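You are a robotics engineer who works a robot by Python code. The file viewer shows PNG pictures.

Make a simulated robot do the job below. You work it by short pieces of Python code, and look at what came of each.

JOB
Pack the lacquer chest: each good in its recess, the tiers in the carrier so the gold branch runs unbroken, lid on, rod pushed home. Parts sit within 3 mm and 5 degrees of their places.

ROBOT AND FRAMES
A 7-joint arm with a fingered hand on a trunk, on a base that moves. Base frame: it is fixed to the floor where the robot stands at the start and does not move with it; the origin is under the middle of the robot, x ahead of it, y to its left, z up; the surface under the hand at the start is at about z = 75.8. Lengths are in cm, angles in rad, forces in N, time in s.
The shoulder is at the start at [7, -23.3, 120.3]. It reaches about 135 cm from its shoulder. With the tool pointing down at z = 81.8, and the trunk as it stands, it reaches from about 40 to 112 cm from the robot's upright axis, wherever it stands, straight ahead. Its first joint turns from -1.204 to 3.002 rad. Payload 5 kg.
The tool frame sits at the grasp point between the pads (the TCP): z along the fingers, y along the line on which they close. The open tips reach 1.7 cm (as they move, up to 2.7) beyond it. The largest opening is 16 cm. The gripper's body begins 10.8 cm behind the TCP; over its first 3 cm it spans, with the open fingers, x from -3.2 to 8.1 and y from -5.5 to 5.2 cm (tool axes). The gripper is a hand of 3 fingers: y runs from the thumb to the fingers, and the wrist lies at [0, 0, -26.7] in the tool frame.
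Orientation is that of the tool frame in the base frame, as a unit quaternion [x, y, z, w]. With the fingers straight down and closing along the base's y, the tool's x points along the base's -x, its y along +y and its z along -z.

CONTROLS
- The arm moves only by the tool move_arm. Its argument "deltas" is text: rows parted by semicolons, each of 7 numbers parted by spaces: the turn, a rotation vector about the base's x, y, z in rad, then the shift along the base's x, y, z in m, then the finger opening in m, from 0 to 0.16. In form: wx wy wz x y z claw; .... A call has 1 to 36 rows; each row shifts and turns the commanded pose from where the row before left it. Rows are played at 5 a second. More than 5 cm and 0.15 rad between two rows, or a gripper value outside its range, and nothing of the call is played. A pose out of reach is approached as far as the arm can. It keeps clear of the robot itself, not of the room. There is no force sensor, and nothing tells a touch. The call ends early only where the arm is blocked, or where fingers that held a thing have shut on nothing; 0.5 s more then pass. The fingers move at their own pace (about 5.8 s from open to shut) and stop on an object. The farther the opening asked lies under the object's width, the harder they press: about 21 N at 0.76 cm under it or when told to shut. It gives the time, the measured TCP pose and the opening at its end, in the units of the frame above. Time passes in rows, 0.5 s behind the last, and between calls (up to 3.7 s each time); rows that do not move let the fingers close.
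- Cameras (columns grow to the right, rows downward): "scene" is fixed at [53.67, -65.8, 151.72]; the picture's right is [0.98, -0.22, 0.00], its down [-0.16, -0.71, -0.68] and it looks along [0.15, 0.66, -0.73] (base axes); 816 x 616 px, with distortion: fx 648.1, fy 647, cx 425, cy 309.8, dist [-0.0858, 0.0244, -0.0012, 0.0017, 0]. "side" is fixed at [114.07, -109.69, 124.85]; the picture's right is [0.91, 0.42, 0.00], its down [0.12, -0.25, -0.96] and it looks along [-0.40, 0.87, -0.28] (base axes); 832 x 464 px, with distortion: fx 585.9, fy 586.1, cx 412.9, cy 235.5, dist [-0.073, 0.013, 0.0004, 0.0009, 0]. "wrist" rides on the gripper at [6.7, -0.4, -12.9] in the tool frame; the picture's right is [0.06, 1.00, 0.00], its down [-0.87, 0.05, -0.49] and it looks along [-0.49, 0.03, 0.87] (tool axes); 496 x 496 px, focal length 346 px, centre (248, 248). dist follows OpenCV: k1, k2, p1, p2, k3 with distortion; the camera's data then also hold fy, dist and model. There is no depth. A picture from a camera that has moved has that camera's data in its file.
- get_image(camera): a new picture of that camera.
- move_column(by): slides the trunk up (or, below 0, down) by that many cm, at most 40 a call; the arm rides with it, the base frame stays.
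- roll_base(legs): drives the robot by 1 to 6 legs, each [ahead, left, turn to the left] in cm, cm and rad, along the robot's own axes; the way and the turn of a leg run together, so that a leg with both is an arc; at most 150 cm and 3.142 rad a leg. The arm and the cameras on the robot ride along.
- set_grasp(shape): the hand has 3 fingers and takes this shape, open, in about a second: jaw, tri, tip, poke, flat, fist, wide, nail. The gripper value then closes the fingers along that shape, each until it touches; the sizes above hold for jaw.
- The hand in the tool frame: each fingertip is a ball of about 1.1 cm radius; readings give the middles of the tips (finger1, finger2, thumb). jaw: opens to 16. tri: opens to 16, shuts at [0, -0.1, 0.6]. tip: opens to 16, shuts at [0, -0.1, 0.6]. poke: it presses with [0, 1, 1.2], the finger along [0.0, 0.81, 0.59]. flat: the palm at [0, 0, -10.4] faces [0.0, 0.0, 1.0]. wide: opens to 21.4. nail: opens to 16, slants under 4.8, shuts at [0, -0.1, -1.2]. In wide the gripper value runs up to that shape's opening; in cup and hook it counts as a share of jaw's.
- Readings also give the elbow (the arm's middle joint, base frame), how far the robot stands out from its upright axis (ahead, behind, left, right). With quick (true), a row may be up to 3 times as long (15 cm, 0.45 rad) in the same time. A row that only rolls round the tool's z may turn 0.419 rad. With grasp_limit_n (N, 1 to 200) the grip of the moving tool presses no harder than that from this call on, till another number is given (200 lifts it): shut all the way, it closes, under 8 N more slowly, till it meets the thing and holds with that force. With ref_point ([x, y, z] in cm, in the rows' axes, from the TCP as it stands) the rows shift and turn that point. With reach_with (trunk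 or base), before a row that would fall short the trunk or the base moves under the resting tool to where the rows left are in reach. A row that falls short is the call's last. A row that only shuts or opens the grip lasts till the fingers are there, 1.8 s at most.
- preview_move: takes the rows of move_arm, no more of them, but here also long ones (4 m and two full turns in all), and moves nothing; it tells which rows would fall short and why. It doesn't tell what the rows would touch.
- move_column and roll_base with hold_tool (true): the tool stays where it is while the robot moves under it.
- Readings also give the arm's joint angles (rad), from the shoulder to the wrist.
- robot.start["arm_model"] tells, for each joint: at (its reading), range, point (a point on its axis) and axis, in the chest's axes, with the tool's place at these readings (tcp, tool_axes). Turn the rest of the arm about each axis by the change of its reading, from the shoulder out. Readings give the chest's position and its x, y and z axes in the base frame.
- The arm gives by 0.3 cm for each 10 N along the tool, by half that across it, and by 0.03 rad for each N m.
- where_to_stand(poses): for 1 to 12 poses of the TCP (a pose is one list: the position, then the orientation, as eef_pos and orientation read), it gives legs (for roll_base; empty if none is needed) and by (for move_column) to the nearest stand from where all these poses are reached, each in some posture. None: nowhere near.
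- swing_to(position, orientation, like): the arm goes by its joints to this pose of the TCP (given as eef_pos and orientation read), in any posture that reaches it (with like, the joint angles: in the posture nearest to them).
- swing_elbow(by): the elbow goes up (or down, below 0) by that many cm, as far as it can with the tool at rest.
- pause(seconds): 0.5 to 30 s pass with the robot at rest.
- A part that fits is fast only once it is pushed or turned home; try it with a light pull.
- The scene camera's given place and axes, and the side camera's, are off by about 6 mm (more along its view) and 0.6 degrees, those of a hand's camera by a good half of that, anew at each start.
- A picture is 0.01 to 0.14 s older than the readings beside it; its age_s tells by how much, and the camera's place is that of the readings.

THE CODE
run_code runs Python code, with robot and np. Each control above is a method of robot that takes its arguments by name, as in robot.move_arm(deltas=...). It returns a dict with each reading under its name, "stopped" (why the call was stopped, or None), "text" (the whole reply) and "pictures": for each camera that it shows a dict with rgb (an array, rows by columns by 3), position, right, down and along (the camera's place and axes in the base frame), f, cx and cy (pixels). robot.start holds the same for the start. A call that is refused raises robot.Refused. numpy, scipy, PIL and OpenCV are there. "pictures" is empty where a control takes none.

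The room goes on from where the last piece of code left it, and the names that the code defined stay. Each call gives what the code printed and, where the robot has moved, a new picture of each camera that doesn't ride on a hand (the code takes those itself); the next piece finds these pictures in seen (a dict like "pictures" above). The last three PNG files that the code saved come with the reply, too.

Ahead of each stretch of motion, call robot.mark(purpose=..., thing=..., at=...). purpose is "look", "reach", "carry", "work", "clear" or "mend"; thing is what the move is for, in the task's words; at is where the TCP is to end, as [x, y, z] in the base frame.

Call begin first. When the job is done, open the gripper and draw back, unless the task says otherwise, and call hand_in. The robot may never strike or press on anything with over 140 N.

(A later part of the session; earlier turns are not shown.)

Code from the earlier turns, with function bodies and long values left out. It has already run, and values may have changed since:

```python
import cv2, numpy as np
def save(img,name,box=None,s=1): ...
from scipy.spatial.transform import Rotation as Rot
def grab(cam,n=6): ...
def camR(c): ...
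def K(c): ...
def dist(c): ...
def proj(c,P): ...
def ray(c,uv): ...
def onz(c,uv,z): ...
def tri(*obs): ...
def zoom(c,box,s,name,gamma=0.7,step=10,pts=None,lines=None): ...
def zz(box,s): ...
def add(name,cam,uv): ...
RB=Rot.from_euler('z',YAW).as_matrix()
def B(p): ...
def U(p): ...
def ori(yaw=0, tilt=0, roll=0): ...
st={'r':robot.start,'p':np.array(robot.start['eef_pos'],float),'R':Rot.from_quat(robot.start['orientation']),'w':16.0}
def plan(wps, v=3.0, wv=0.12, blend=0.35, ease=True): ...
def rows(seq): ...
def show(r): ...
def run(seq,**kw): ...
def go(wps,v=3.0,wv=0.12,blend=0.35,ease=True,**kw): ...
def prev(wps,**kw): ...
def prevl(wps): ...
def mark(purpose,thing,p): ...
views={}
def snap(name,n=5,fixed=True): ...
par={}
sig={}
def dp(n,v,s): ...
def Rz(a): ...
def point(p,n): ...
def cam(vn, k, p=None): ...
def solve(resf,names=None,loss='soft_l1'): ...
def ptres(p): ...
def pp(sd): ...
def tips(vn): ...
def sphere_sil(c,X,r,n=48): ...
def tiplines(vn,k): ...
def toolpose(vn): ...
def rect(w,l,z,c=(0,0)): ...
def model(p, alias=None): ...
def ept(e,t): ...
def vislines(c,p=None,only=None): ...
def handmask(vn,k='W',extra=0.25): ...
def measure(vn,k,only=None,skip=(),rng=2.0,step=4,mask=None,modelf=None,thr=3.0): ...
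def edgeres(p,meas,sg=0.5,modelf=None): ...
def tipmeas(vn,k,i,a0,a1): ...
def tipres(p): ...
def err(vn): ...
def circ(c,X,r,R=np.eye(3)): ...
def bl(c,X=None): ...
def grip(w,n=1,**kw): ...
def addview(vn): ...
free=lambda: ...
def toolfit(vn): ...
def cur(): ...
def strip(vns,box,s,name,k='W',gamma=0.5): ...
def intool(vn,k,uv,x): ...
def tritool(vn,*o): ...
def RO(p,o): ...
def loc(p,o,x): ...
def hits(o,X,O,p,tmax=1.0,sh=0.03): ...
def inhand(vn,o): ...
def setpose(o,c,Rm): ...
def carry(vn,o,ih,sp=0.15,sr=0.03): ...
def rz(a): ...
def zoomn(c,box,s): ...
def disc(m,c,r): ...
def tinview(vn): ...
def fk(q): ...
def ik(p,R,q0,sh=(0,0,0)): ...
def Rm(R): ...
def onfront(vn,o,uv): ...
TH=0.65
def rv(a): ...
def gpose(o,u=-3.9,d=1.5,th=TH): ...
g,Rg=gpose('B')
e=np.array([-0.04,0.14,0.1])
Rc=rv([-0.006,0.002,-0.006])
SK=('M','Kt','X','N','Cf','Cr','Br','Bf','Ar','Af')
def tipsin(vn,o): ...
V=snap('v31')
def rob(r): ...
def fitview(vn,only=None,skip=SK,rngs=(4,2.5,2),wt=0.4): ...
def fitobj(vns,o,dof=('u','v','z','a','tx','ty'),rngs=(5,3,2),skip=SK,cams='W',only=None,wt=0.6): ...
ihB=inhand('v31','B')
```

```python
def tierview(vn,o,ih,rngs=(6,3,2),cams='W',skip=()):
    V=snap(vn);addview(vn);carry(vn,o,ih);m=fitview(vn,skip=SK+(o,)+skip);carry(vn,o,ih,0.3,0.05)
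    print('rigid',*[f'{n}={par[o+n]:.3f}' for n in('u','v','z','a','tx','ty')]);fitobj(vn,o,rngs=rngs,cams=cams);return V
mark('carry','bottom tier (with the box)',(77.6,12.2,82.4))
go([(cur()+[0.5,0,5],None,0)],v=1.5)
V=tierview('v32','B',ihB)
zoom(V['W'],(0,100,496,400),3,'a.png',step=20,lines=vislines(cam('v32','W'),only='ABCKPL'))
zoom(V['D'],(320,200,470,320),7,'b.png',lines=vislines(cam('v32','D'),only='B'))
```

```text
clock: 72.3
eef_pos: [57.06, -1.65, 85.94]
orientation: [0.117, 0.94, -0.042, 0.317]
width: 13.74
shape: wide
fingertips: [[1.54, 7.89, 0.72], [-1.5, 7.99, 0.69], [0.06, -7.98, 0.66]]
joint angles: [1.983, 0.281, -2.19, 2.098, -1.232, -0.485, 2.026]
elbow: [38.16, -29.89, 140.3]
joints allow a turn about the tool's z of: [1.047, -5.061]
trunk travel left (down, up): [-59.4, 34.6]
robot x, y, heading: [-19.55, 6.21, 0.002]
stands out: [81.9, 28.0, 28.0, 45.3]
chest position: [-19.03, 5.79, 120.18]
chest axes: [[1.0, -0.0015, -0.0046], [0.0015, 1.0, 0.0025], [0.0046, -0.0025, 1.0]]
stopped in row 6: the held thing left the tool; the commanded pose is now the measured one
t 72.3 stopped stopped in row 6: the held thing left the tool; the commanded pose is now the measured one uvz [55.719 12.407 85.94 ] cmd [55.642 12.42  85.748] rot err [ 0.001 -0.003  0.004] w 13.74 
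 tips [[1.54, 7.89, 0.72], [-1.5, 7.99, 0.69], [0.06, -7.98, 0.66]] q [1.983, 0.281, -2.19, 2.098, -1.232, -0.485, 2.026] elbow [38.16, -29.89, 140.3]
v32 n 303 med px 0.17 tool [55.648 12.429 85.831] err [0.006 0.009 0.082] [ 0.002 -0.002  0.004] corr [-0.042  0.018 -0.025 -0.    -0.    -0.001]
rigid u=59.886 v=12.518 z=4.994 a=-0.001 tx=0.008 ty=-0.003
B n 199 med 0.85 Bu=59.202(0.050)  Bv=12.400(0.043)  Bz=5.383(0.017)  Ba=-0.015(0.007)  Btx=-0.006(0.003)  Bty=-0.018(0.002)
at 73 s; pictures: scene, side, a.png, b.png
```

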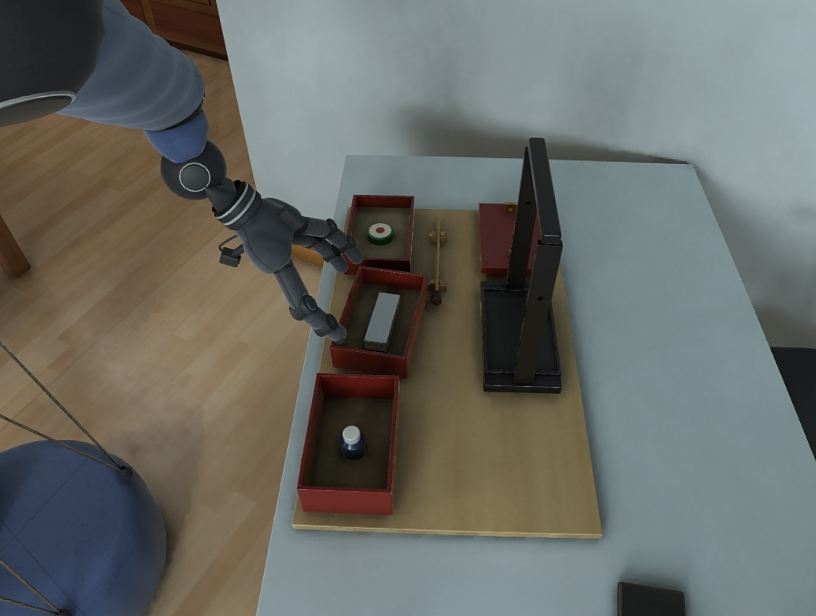

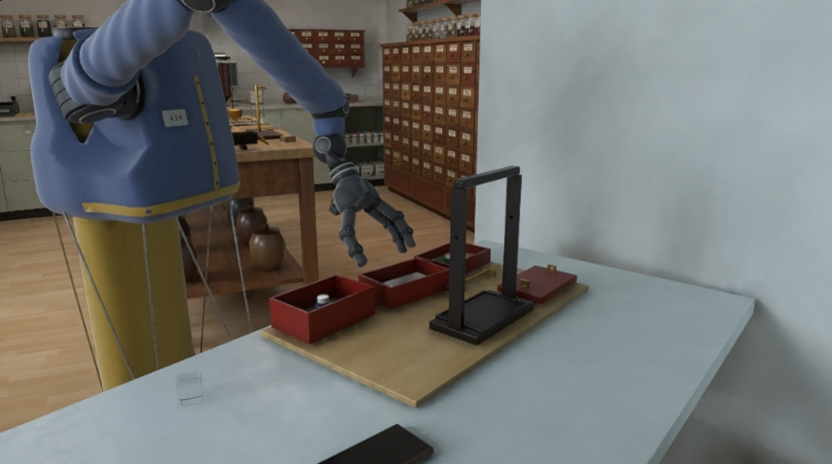

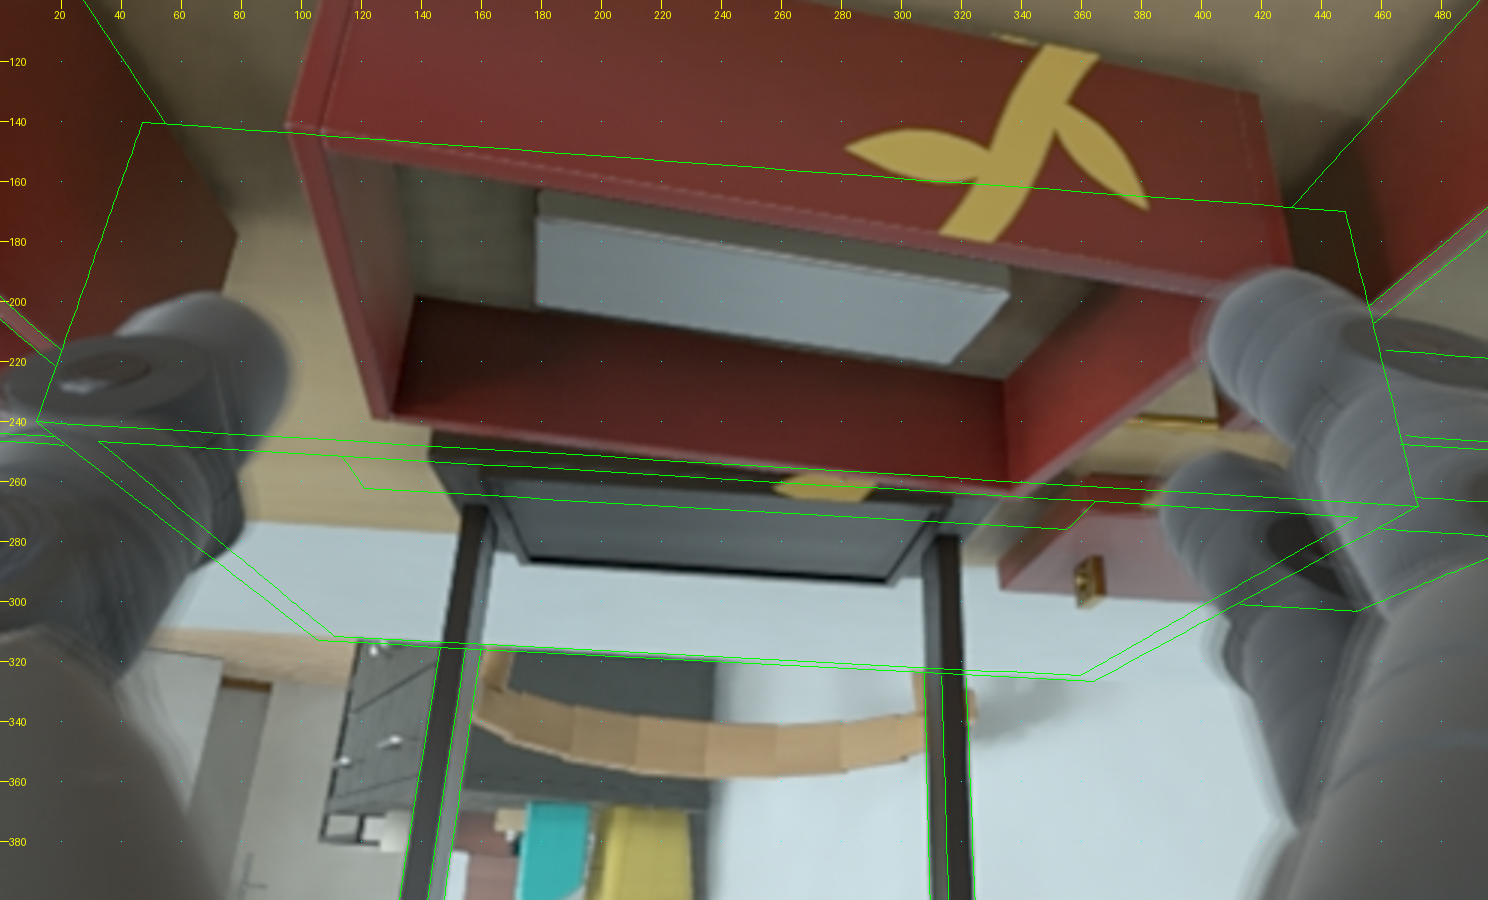

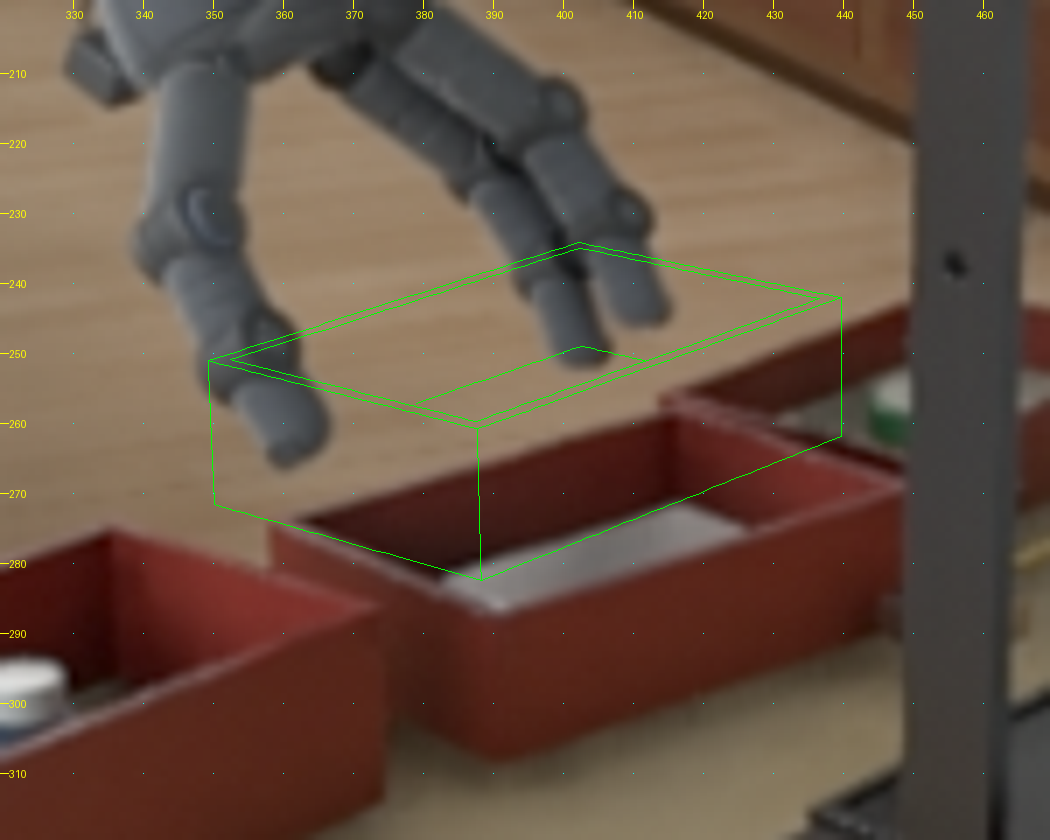

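```python
st['p']=B(toolfit('v32')[0]);st['R']=Rot.from_matrix(RB@toolfit('v32')[1])
V=snap('v33');addview('v33')
print(robot.preview_move(deltas='0 0 0 0 0 0 0.18')['text'])
zoom(V['W'],(0,0,496,400),3,'a.png',step=20)
zoom(V['D'],(320,200,470,320),7,'b.png')
zoom(V['S'],(280,180,460,400),5,'c.png')
```

```text
every row is in reach
fingertips at the last pose, as now bent (base frame): [[57.0, 1.5, 84.5], [59.3, 1.0, 86.3], [56.5, -5.2, 85.5]]
at 76 s; pictures: scene, side, a.png, b.png, c.png
```

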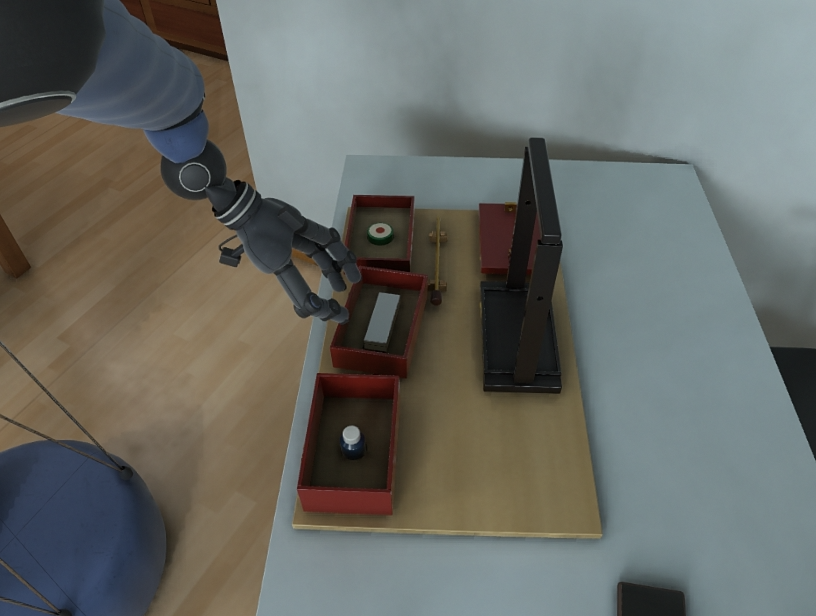

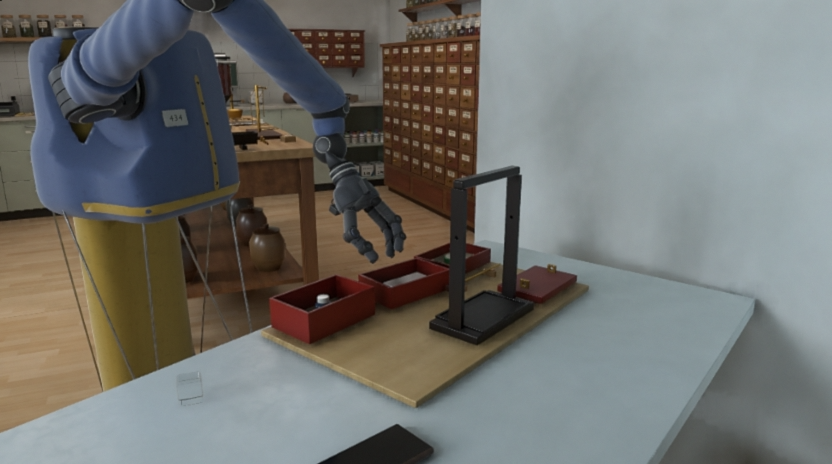

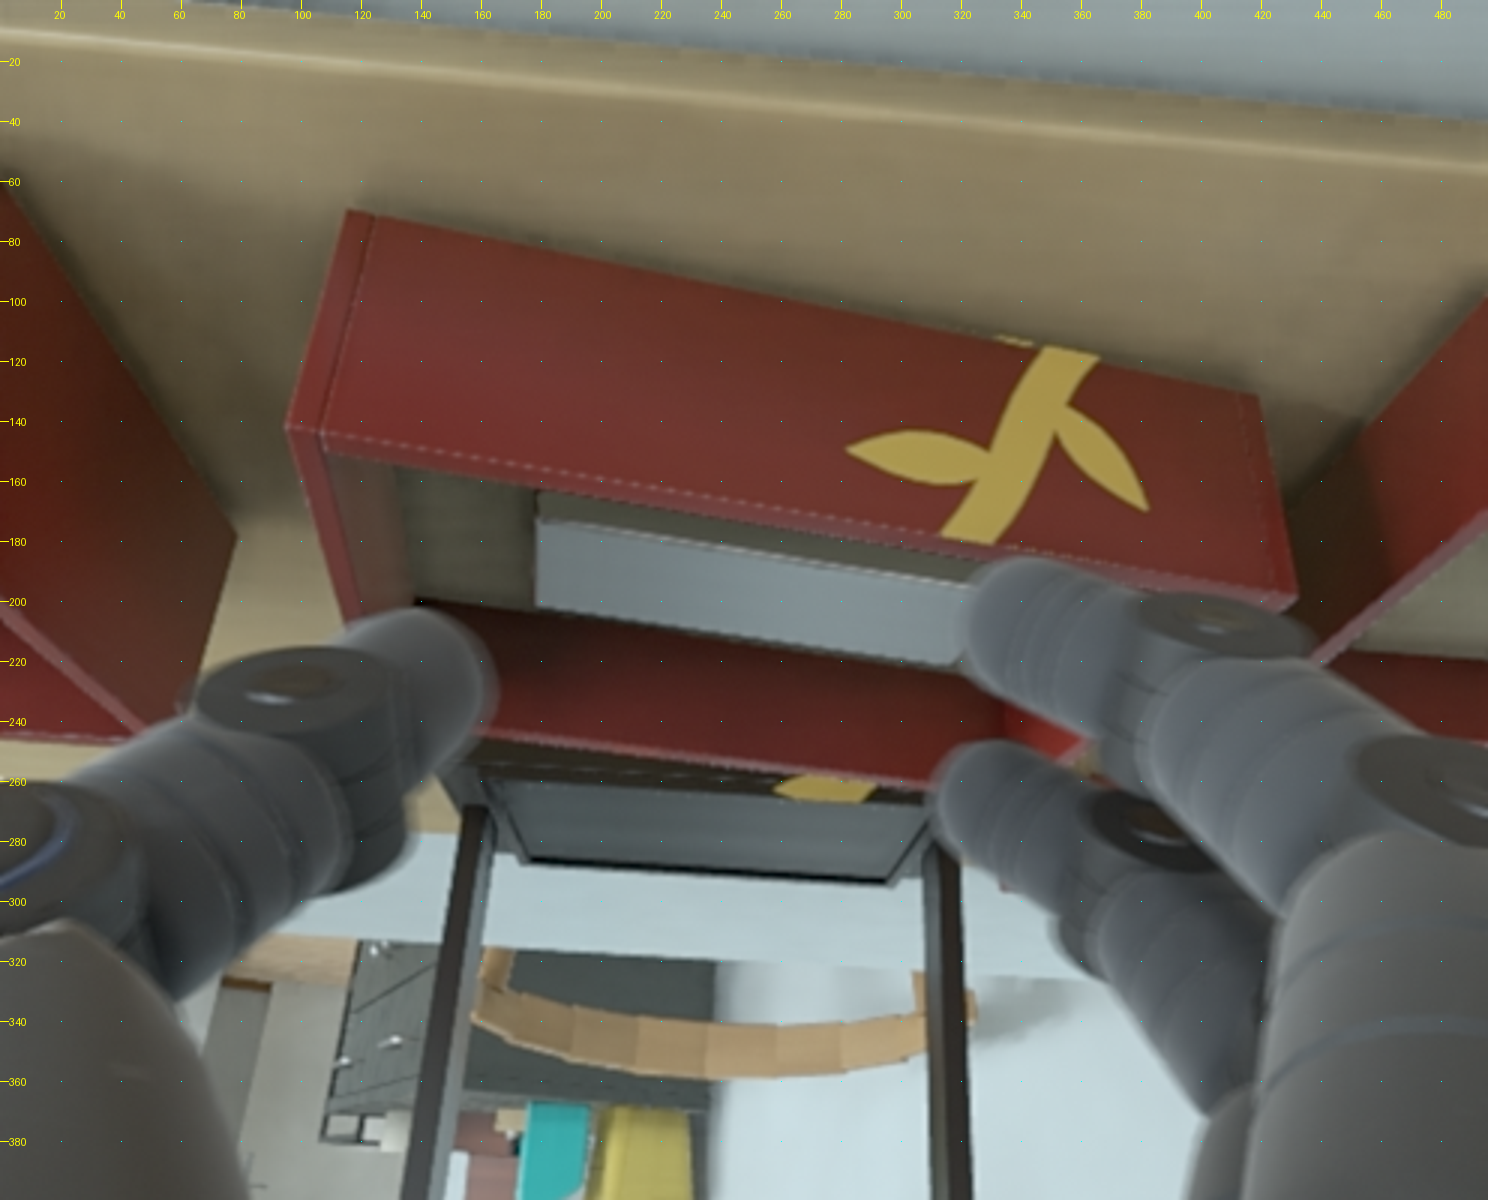

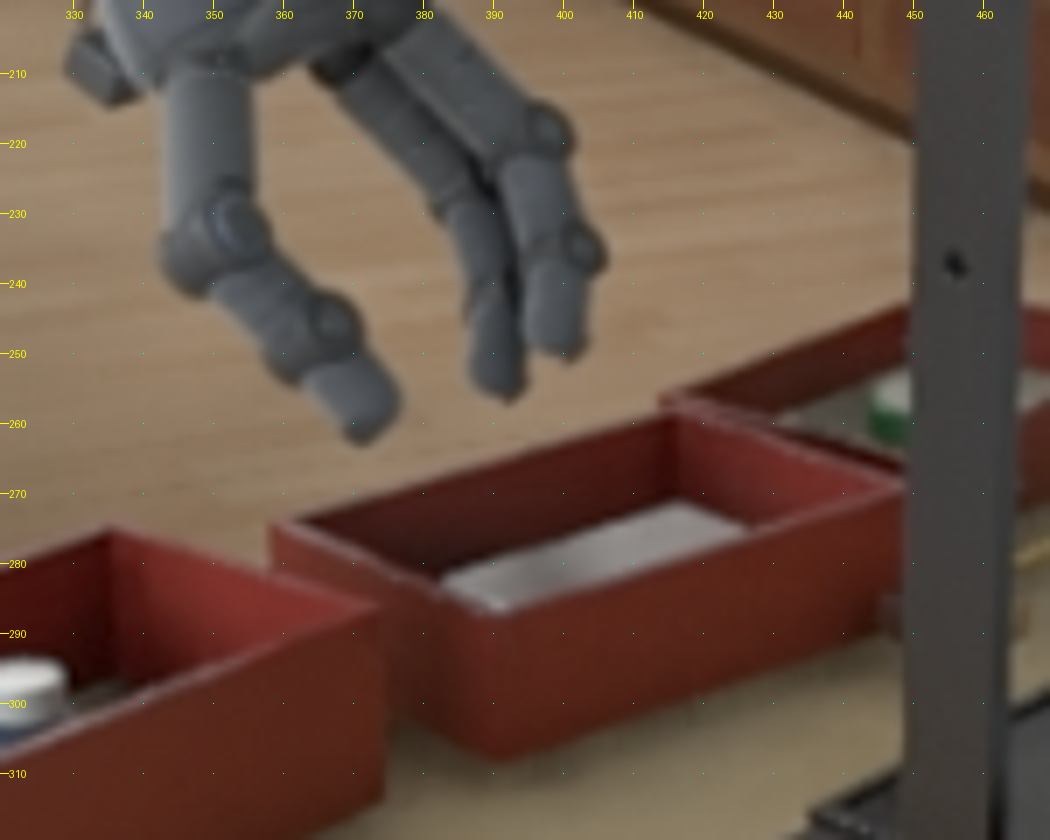

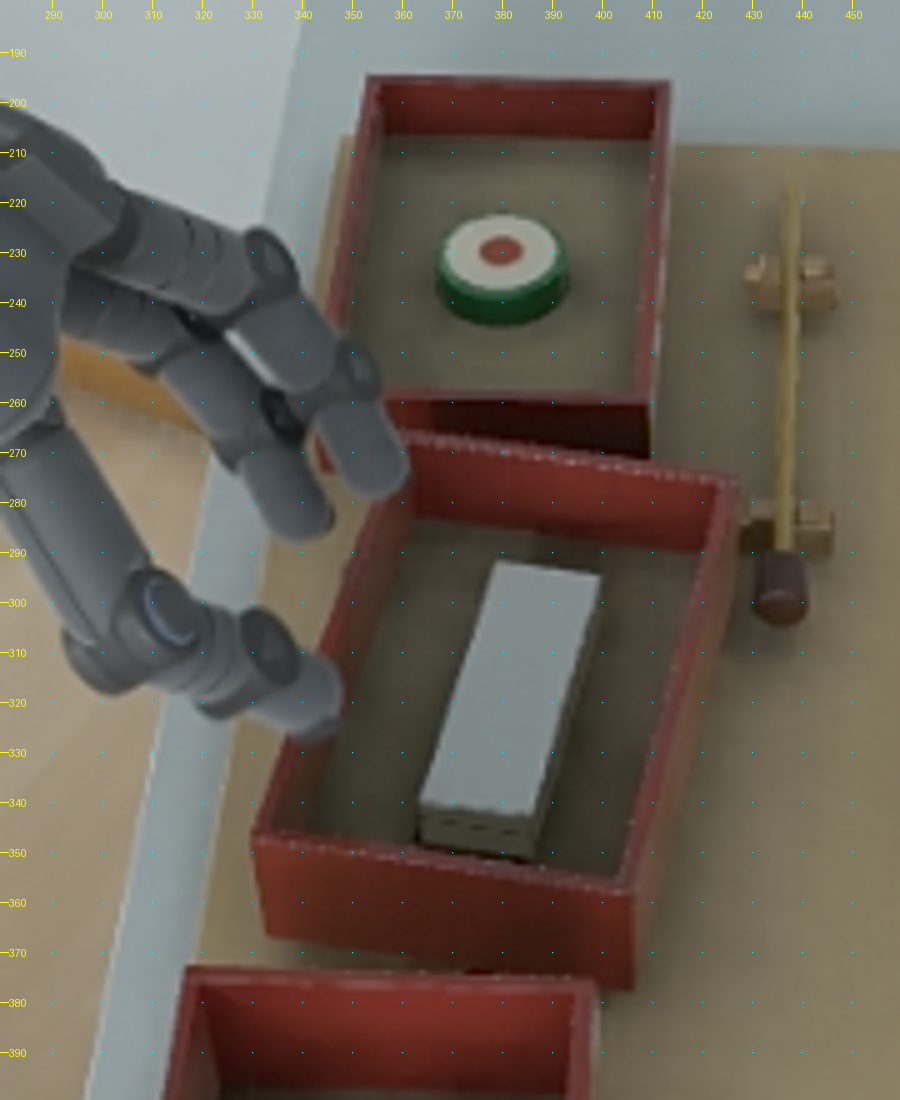

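```python
m=fitview('v32',skip=SK+('B',))
c=cam('v32','W');zr=par['z0']+par['foot']+par['Bh']
a,b=onz(c,(94.5,141),zr),onz(c,(417.5,131),par['z0']+par['foot']);yaw=np.arctan2(-(b[0]-a[0]),b[1]-a[1]);ce=(a+b)/2+Rz(yaw)@[par['TW']/2,0,0]
setpose('B',[ce[0],ce[1],par['z0']],Rz(yaw))
for n in 'uva': sig['B'+n]=(par['B'+n],1)
fitobj('v32','B',('u','v','a'),cams='WSD')
def wallpose(o,th,d):
    Rg=rz(par[o+'a'])*ori(np.pi/2,th);g=loc(par,o,[-par['TW']/2+par['wt']/2,0,par['foot']+par[o+'h']-d]);return g-Rm(Rg)@[0,-0.03,0.52],Rg
g,Rg=wallpose('B',0.17,1.5);print(g)
prev([(g+[-0.5,0,6],Rg,2.5),(g,Rg,2.0)])
prevl([(g+[-0.5,0,6],Rg,2.5),((76.5,12.3,84),ori(np.pi/2,0.2),2),((53.5,-8.6,82.5),ori(np.pi/2,0.2),2),((76.5,12.3,93),ori(np.pi/2,0.3),2),((54,33,80.5),ori(np.pi/2,0.25),2)])
zoom(views['v32']['W'],(0,0,496,400),2.5,'a.png',step=20,lines=vislines(cam('v32','W'),only='ABCKPL'))
```

```text
v32 n 291 med px 0.17 tool [55.649 12.429 85.832] err [0.007 0.009 0.084] [ 0.002 -0.002  0.004] corr [-0.041  0.018 -0.024 -0.    -0.    -0.001]
B n 761 med 0.38 Bu=61.170(0.007)  Bv=12.983(0.009)  Ba=-0.161(0.002)
[55.906 13.836 81.021]
every row is in reach
fingertips at the last pose, as now bent (base frame): [[56.3, -1.2, 80.3], [57.4, 1.6, 80.3], [59.3, -0.9, 80.8]]
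every row is in reach
fingertips at the last pose, as now bent (base frame): [[59.4, 17.6, 79.7], [60.0, 20.5, 79.7], [62.3, 18.4, 80.5]]
at 77 s; pictures: scene, side, a.png
```

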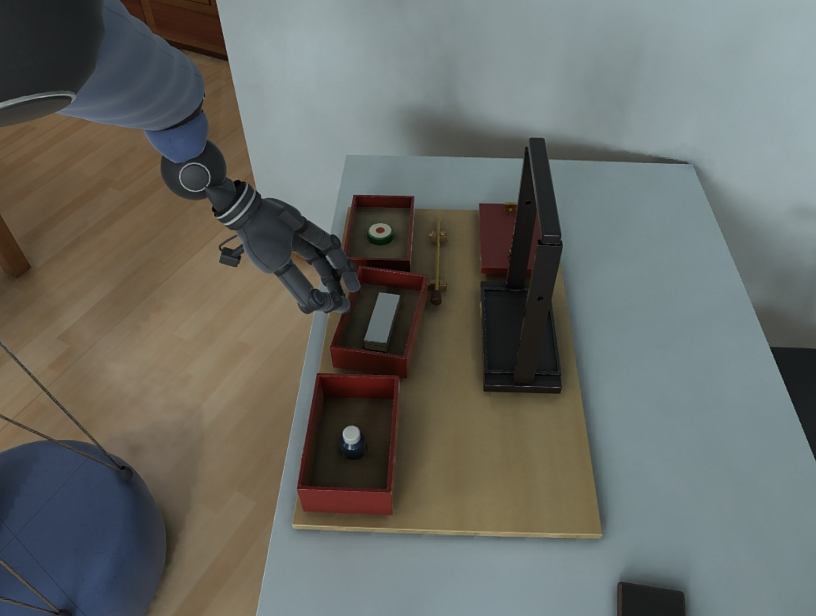

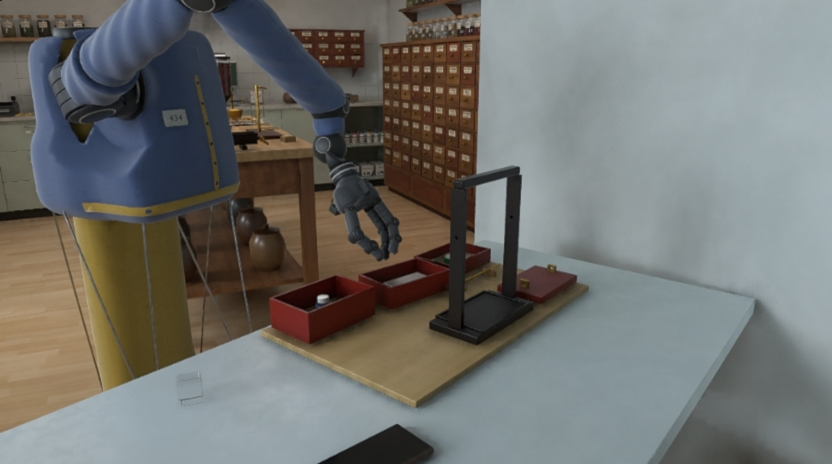

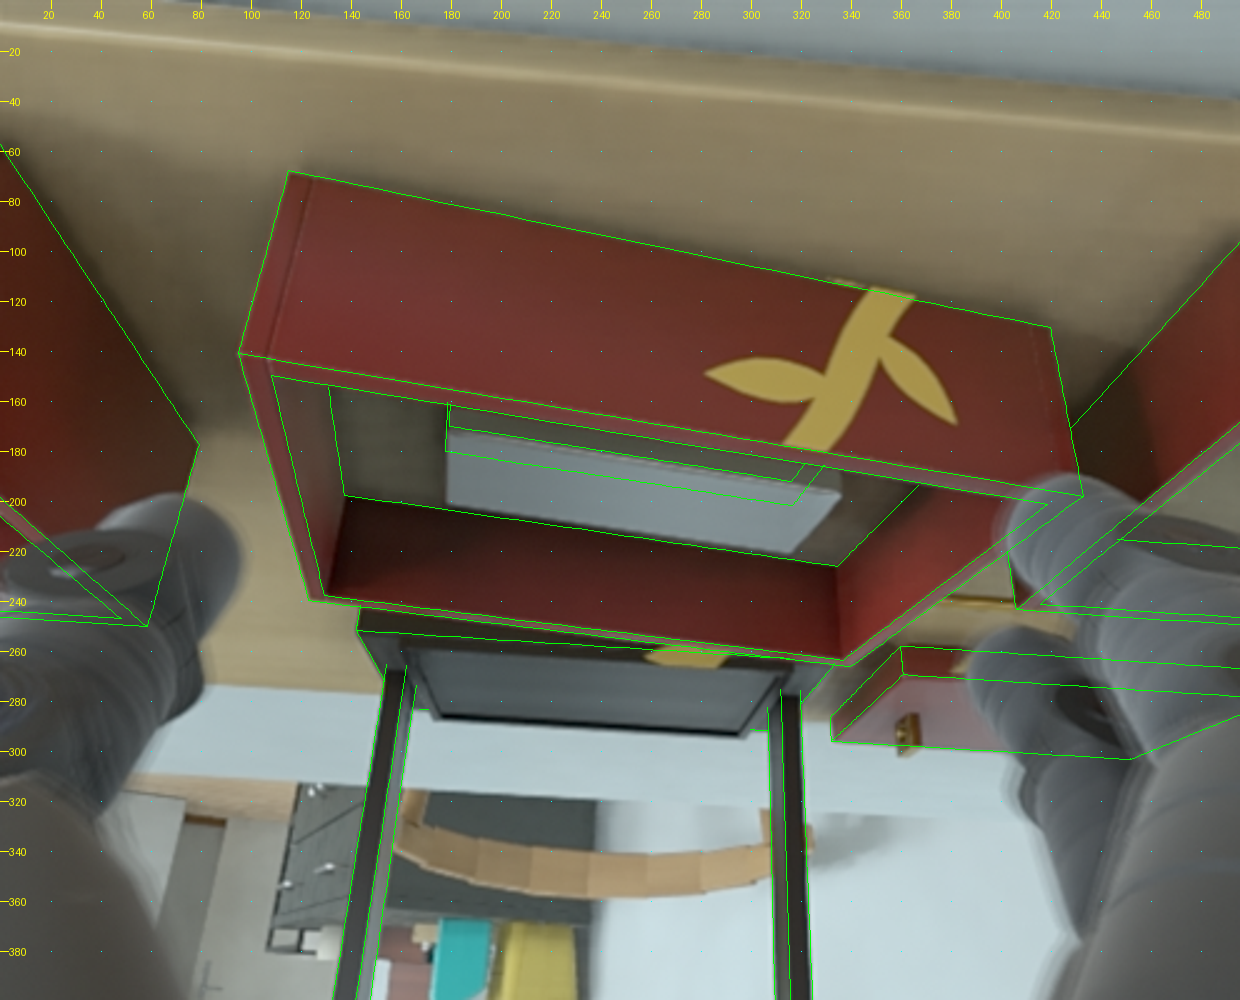

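```python
st['w']=0.5
mark('mend','bottom tier (with the box)',g)
go([(g+[-0.5,0,4.8],Rg,2.4),(g,Rg,2.0)],v=1.8,wv=0.14)
V=snap('v34');addview('v34');m=fitview('v34');print(g,tipsin('v34','B'))
zoom(V['W'],(0,0,496,496),2.5,'a.png',step=20,lines=vislines(cam('v34','W'),only='ABCKPL'))
```

```text
t 81.0 stopped None uvz [55.92  14.057 81.06 ] cmd [55.906 13.836 81.021] rot err [-0.001 -0.002 -0.   ] w 1.92 
 tips [[1.51, 2.09, 0.6], [-1.48, 2.13, 0.59], [-0.03, -2.19, 0.5]] q [1.99, 0.293, -2.257, 1.848, -0.993, 0.075, 0.321] elbow [38.39, -30.88, 140.22]
v34 n 666 med px 0.35 tool [55.771 13.81  81.026] err [-0.135 -0.026  0.005] [ 0.003 -0.001  0.002] corr [-0.058  0.062  0.039  0.001 -0.001 -0.001]
[55.906 13.836 81.021] [[-7.417 -1.559 -1.938]
 [-7.464  1.43  -1.927]
 [-3.219 -0.013 -1.108]]
at 81 s; pictures: scene, side, a.png
```

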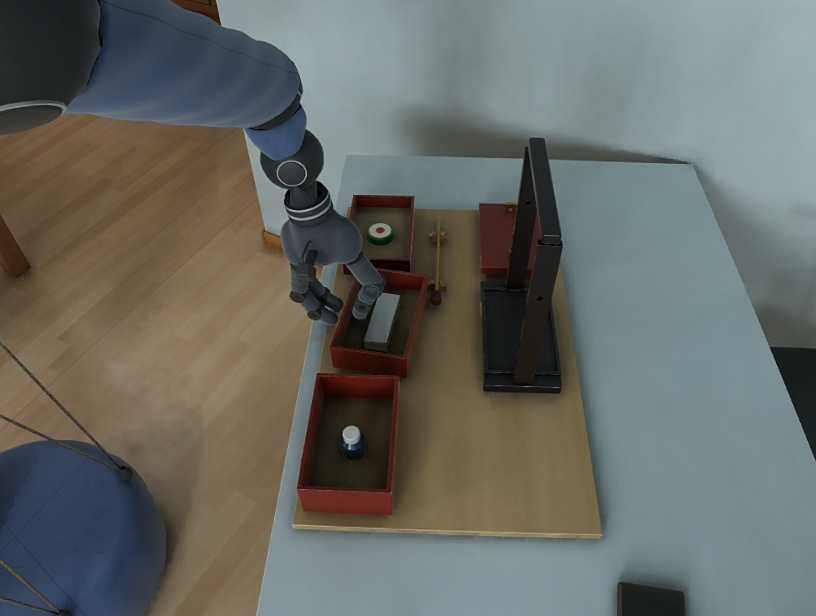

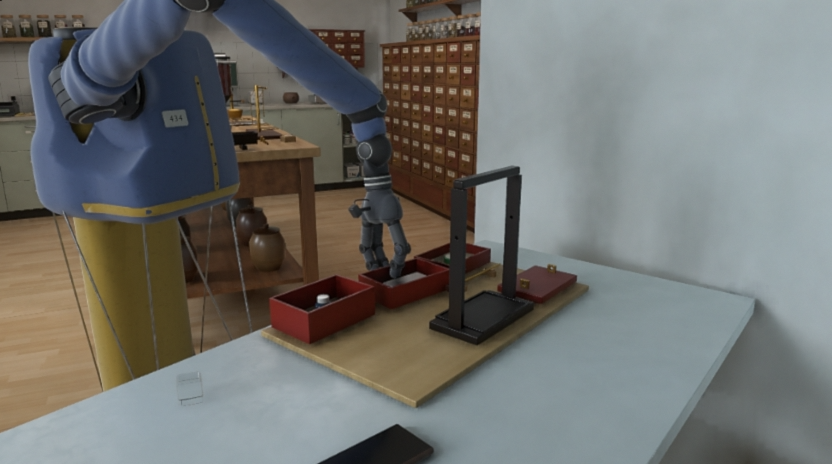

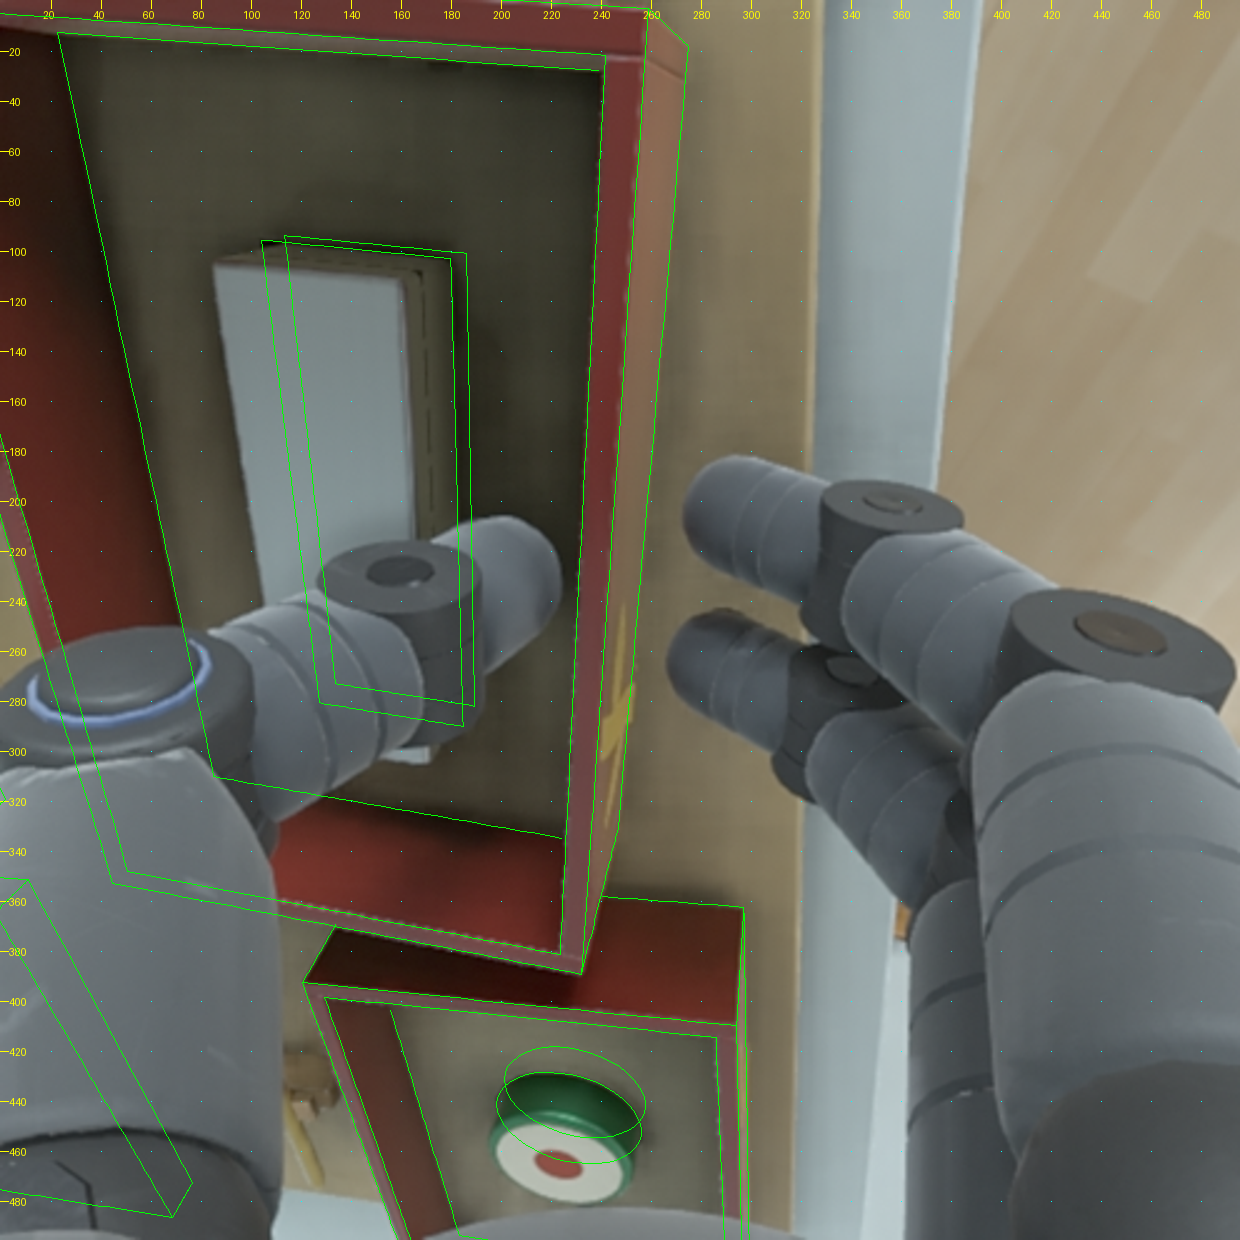

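```python
c0=cur()
run([(B(c0+[0.1,0,-0.1]),st['R'],1.5),(B(c0+[0.1,0,-0.1]),st['R'],0),(B(c0+[0.1,0,-0.1]),st['R'],0)],grasp_limit_n=200)
V=snap('v35');addview('v35');m=fitview('v35',skip=SK+('B',));carry('v35','B',inhand('v35','B'));fitobj('v35','B',cams='WSD');ihB=inhand('v35','B');print(tipsin('v35','B'))
go([(cur()+[0,0,1.0],None,0)],v=0.4,ease=False)
V=tierview('v36','B',ihB,rngs=(8,4,2),cams='WSD')
zoom(V['W'],(0,0,496,496),2.5,'a.png',step=20,lines=vislines(cam('v36','W'),only='ABCKPL'))
zoom(V['D'],(340,220,470,320),8,'b.png',lines=vislines(cam('v36','D'),only='B'))
zoom(V['S'],(290,240,450,400),6,'c.png',lines=vislines(cam('v36','S'),only='B'))
```

```text
t 83.4 stopped None uvz [55.942 14.011 80.86 ] cmd [56.006 13.836 80.921] rot err [0.002 0.004 0.   ] w 0.25 
 tips [[1.55, 1.16, 0.55], [-1.56, 1.07, 0.62], [0.03, -1.15, 0.42]] q [1.965, 0.307, -2.225, 1.84, -1.023, 0.066, 0.305] elbow [38.46, -31.62, 139.29]
v35 n 226 med px 0.37 tool [55.887 13.861 80.973] err [-0.119  0.025  0.052] [0.002 0.003 0.003] corr [-0.141  0.047 -0.     0.    -0.003  0.001]
B n 681 med 0.31 Bu=61.088(0.009)  Bv=13.035(0.005)  Bz=0.070(0.011)  Ba=-0.160(0.001)  Btx=0.000(0.001)  Bty=0.010(0.002)
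[[-6.347 -1.566 -1.915]
 [-6.253  1.544 -1.959]
 [-4.099 -0.042 -1.377]]
t 84.8 stopped None uvz [56.11 13.96 81.96] cmd [56.006 13.836 81.921] rot err [0.002 0.004 0.   ] w 0.25 
 tips [[1.55, 1.16, 0.55], [-1.56, 1.07, 0.62], [0.03, -1.15, 0.42]] q [1.977, 0.312, -2.218, 1.843, -1.031, 0.079, 0.302] elbow [38.23, -31.78, 139.92]
v36 n 242 med px 0.39 tool [55.939 13.769 82.08 ] err [-0.067 -0.067  0.159] [0.002 0.003 0.002] corr [-0.072  0.001 -0.009 -0.    -0.002  0.001]
rigid u=61.140 v=12.934 z=1.180 a=-0.161 tx=-0.000 ty=0.010
B n 702 med 0.27 Bu=61.028(0.009)  Bv=12.963(0.005)  Bz=0.952(0.011)  Ba=-0.159(0.001)  Btx=0.006(0.001)  Bty=0.047(0.002)
at 85 s; pictures: scene, side, a.png, b.png, c.png
```

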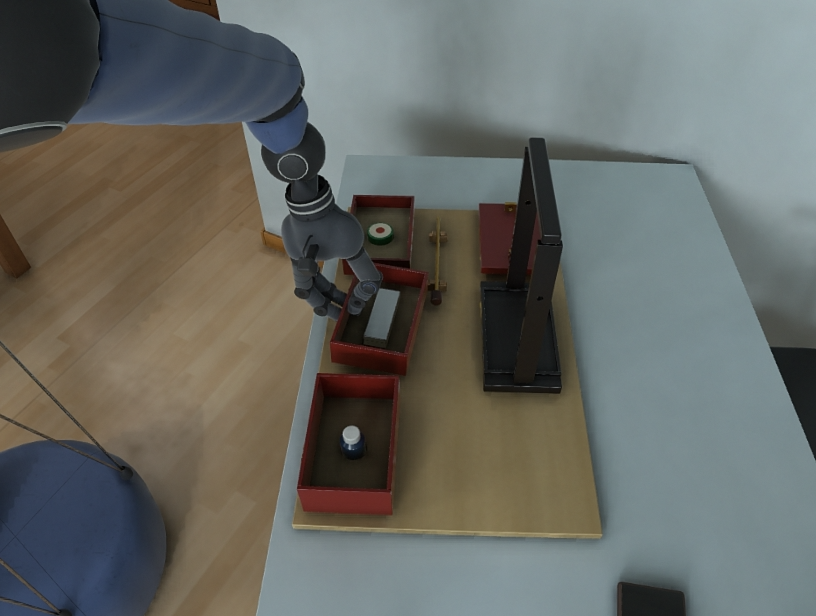

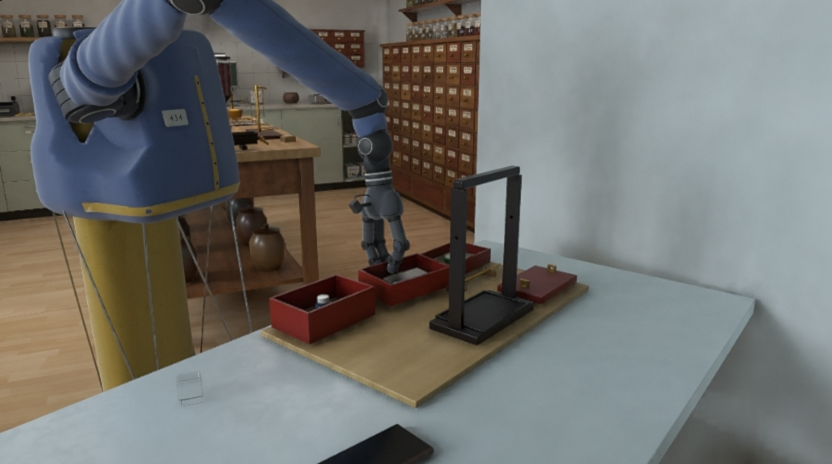

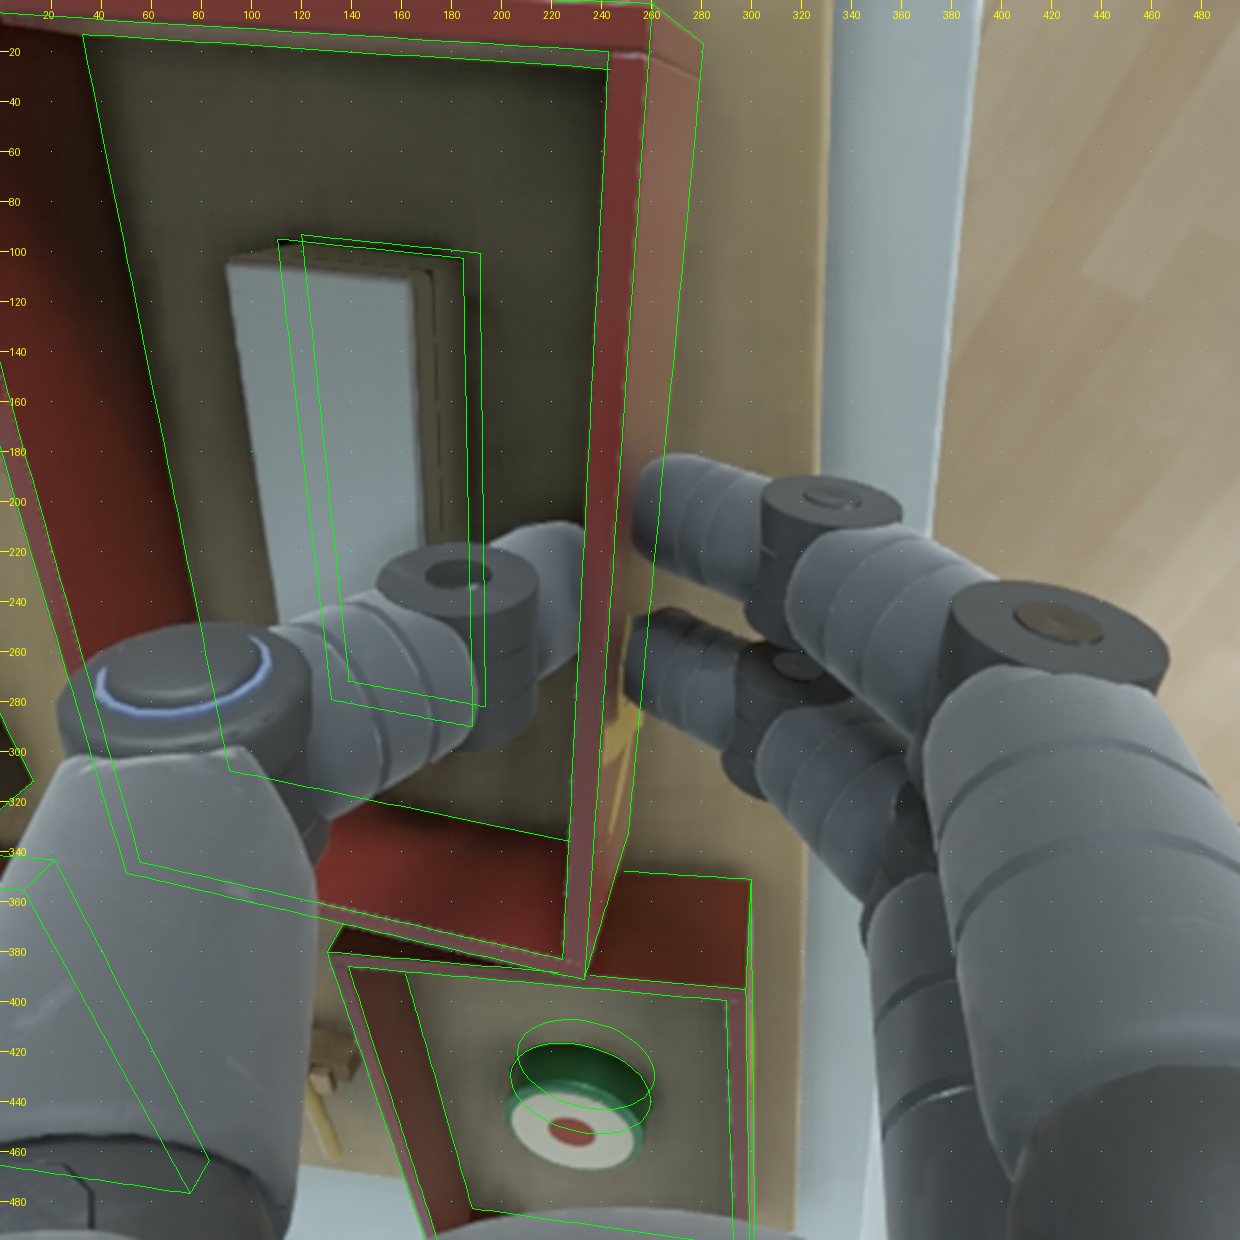

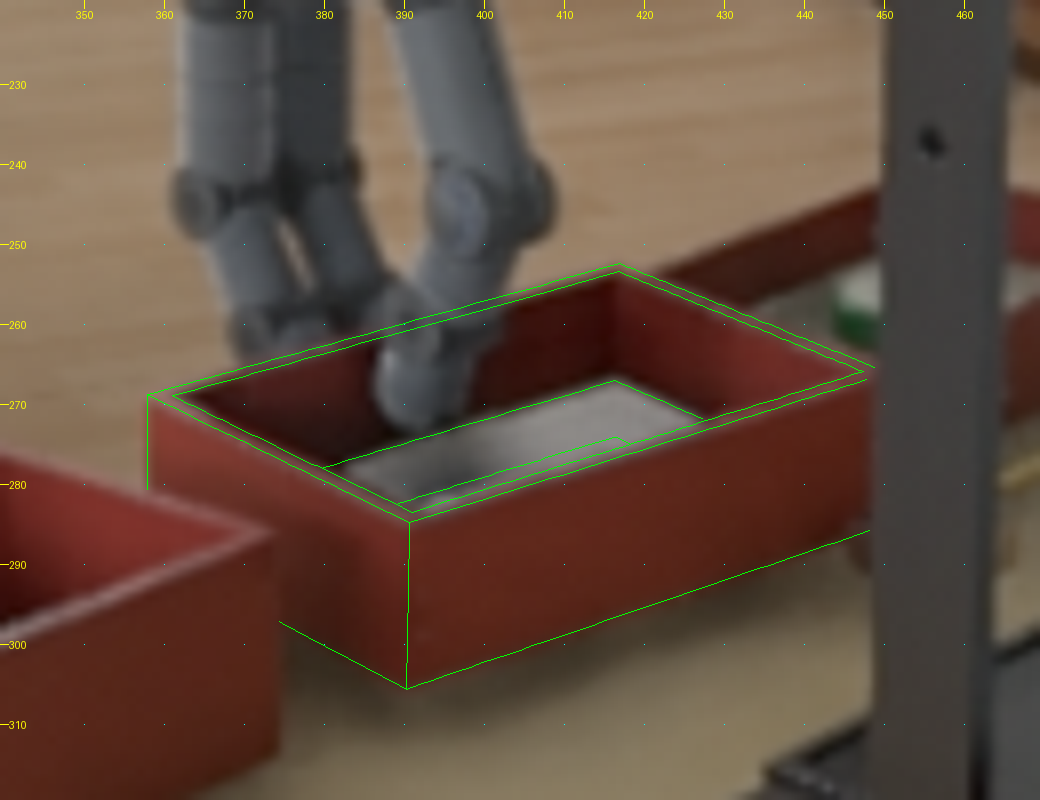

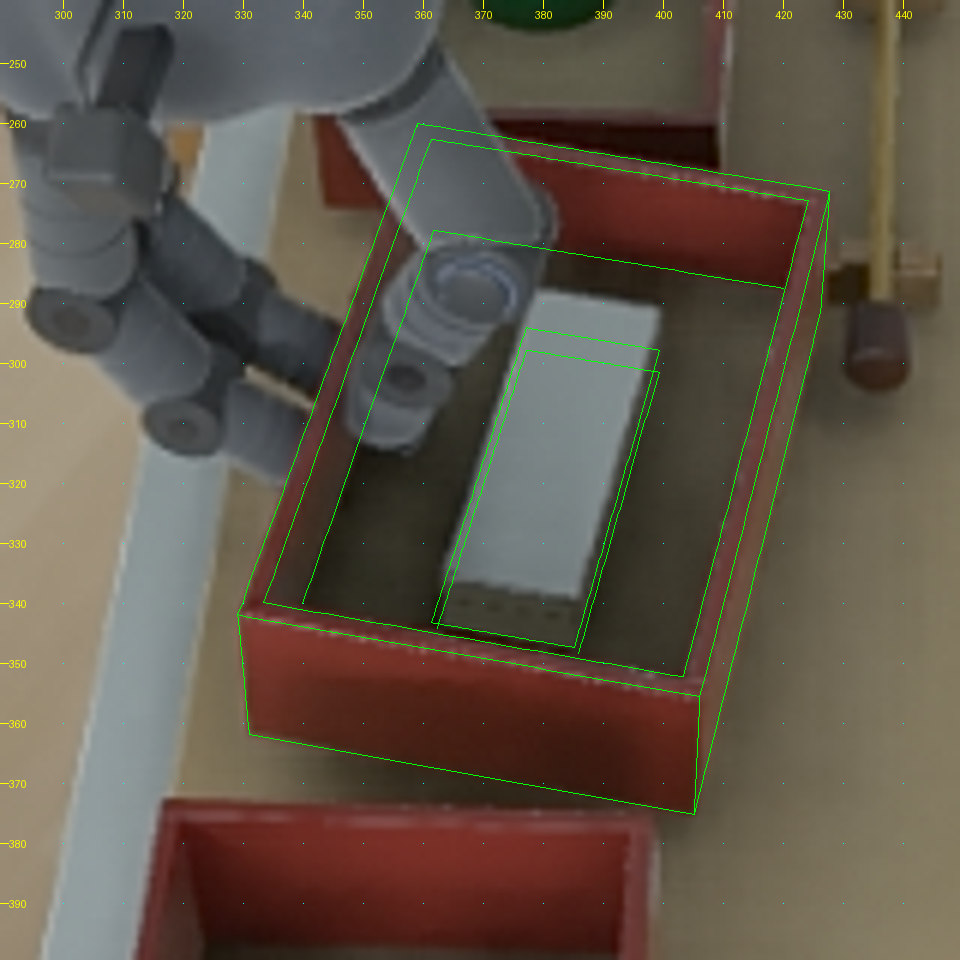

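```python
def want(vn,o,c,ty=0.0,yaw=None,tx=0.0):
    # commanded tool pose that brings object o (as measured in view vn) to centre c with the carrier's yaw
    p,R=toolfit(vn);cp,cR=views[vn]['cmd']
    Rt=Rot.from_rotvec([tx,ty,0]).as_matrix()@Rz(par['Ka'] if yaw is None else yaw);D=Rt@RO(par,o).T
    pt=np.array(c)+D@(p-loc(par,o,[0,0,0]))
    return (pt+(U(cp)-p),Rot.from_matrix(RB@D@RB.T)*cR,0)
def Kp(du,z,dv=0): return loc(par,'K',[du,dv,z])
def relK(o): 
    c=(loc(par,o,[0,0,0])-loc(par,'K',[0,0,0]))@RO(par,'K');print(o,'in carrier frame',c,'yaw %.4f tx %.4f ty %.4f'%(par[o+'a']-par['Ka'],par[o+'tx'],par[o+'ty']));return c
ihB=inhand('v36','B')
mark('carry','bottom tier (with the box)',(76.5,12.3,82.6))
w0=want('v36','B',[60.9,12.9,par['z0']+5],0,-0.13)
go([w0,want('v36','B',Kp(-14,5.2)),want('v36','B',Kp(-8,4.5))],v=2,wv=0.05,blend=0.4)
V=tierview('v37','B',ihB,rngs=(8,4,2),cams='WSD');relK('B')
zoom(V['W'],(0,0,496,496),2.5,'a.png',step=20,lines=vislines(cam('v37','W'),only='ABCKPL'))
```

```text
t 87.5 stopped None uvz [68.394 12.501 85.33 ] cmd [68.529 12.484 85.221] rot err [ 0.003 -0.003 -0.   ] w 0.24 
 tips [[1.55, 1.16, 0.55], [-1.56, 1.07, 0.62], [0.03, -1.15, 0.42]] q [1.967, 0.346, -2.215, 1.616, -1.033, 0.126, -0.065] elbow [37.77, -33.51, 139.24]
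v37 n 170 med px 0.42 tool [68.279 12.349 85.295] err [-0.251 -0.135  0.074] [ 0.004 -0.002 -0.001] corr [ 0.026  0.032  0.005 -0.    -0.    -0.001]
rigid u=73.635 v=12.292 z=4.442 a=-0.016 tx=0.003 ty=-0.005
B n 677 med 0.36 Bu=73.607(0.009)  Bv=12.294(0.005)  Bz=4.327(0.010)  Ba=-0.015(0.001)  Btx=0.003(0.001)  Bty=0.011(0.001)
B in carrier frame [-8.192 -0.076  4.327] yaw -0.0029 tx 0.0031 ty 0.0110
at 87 s; pictures: scene, side, a.png
```

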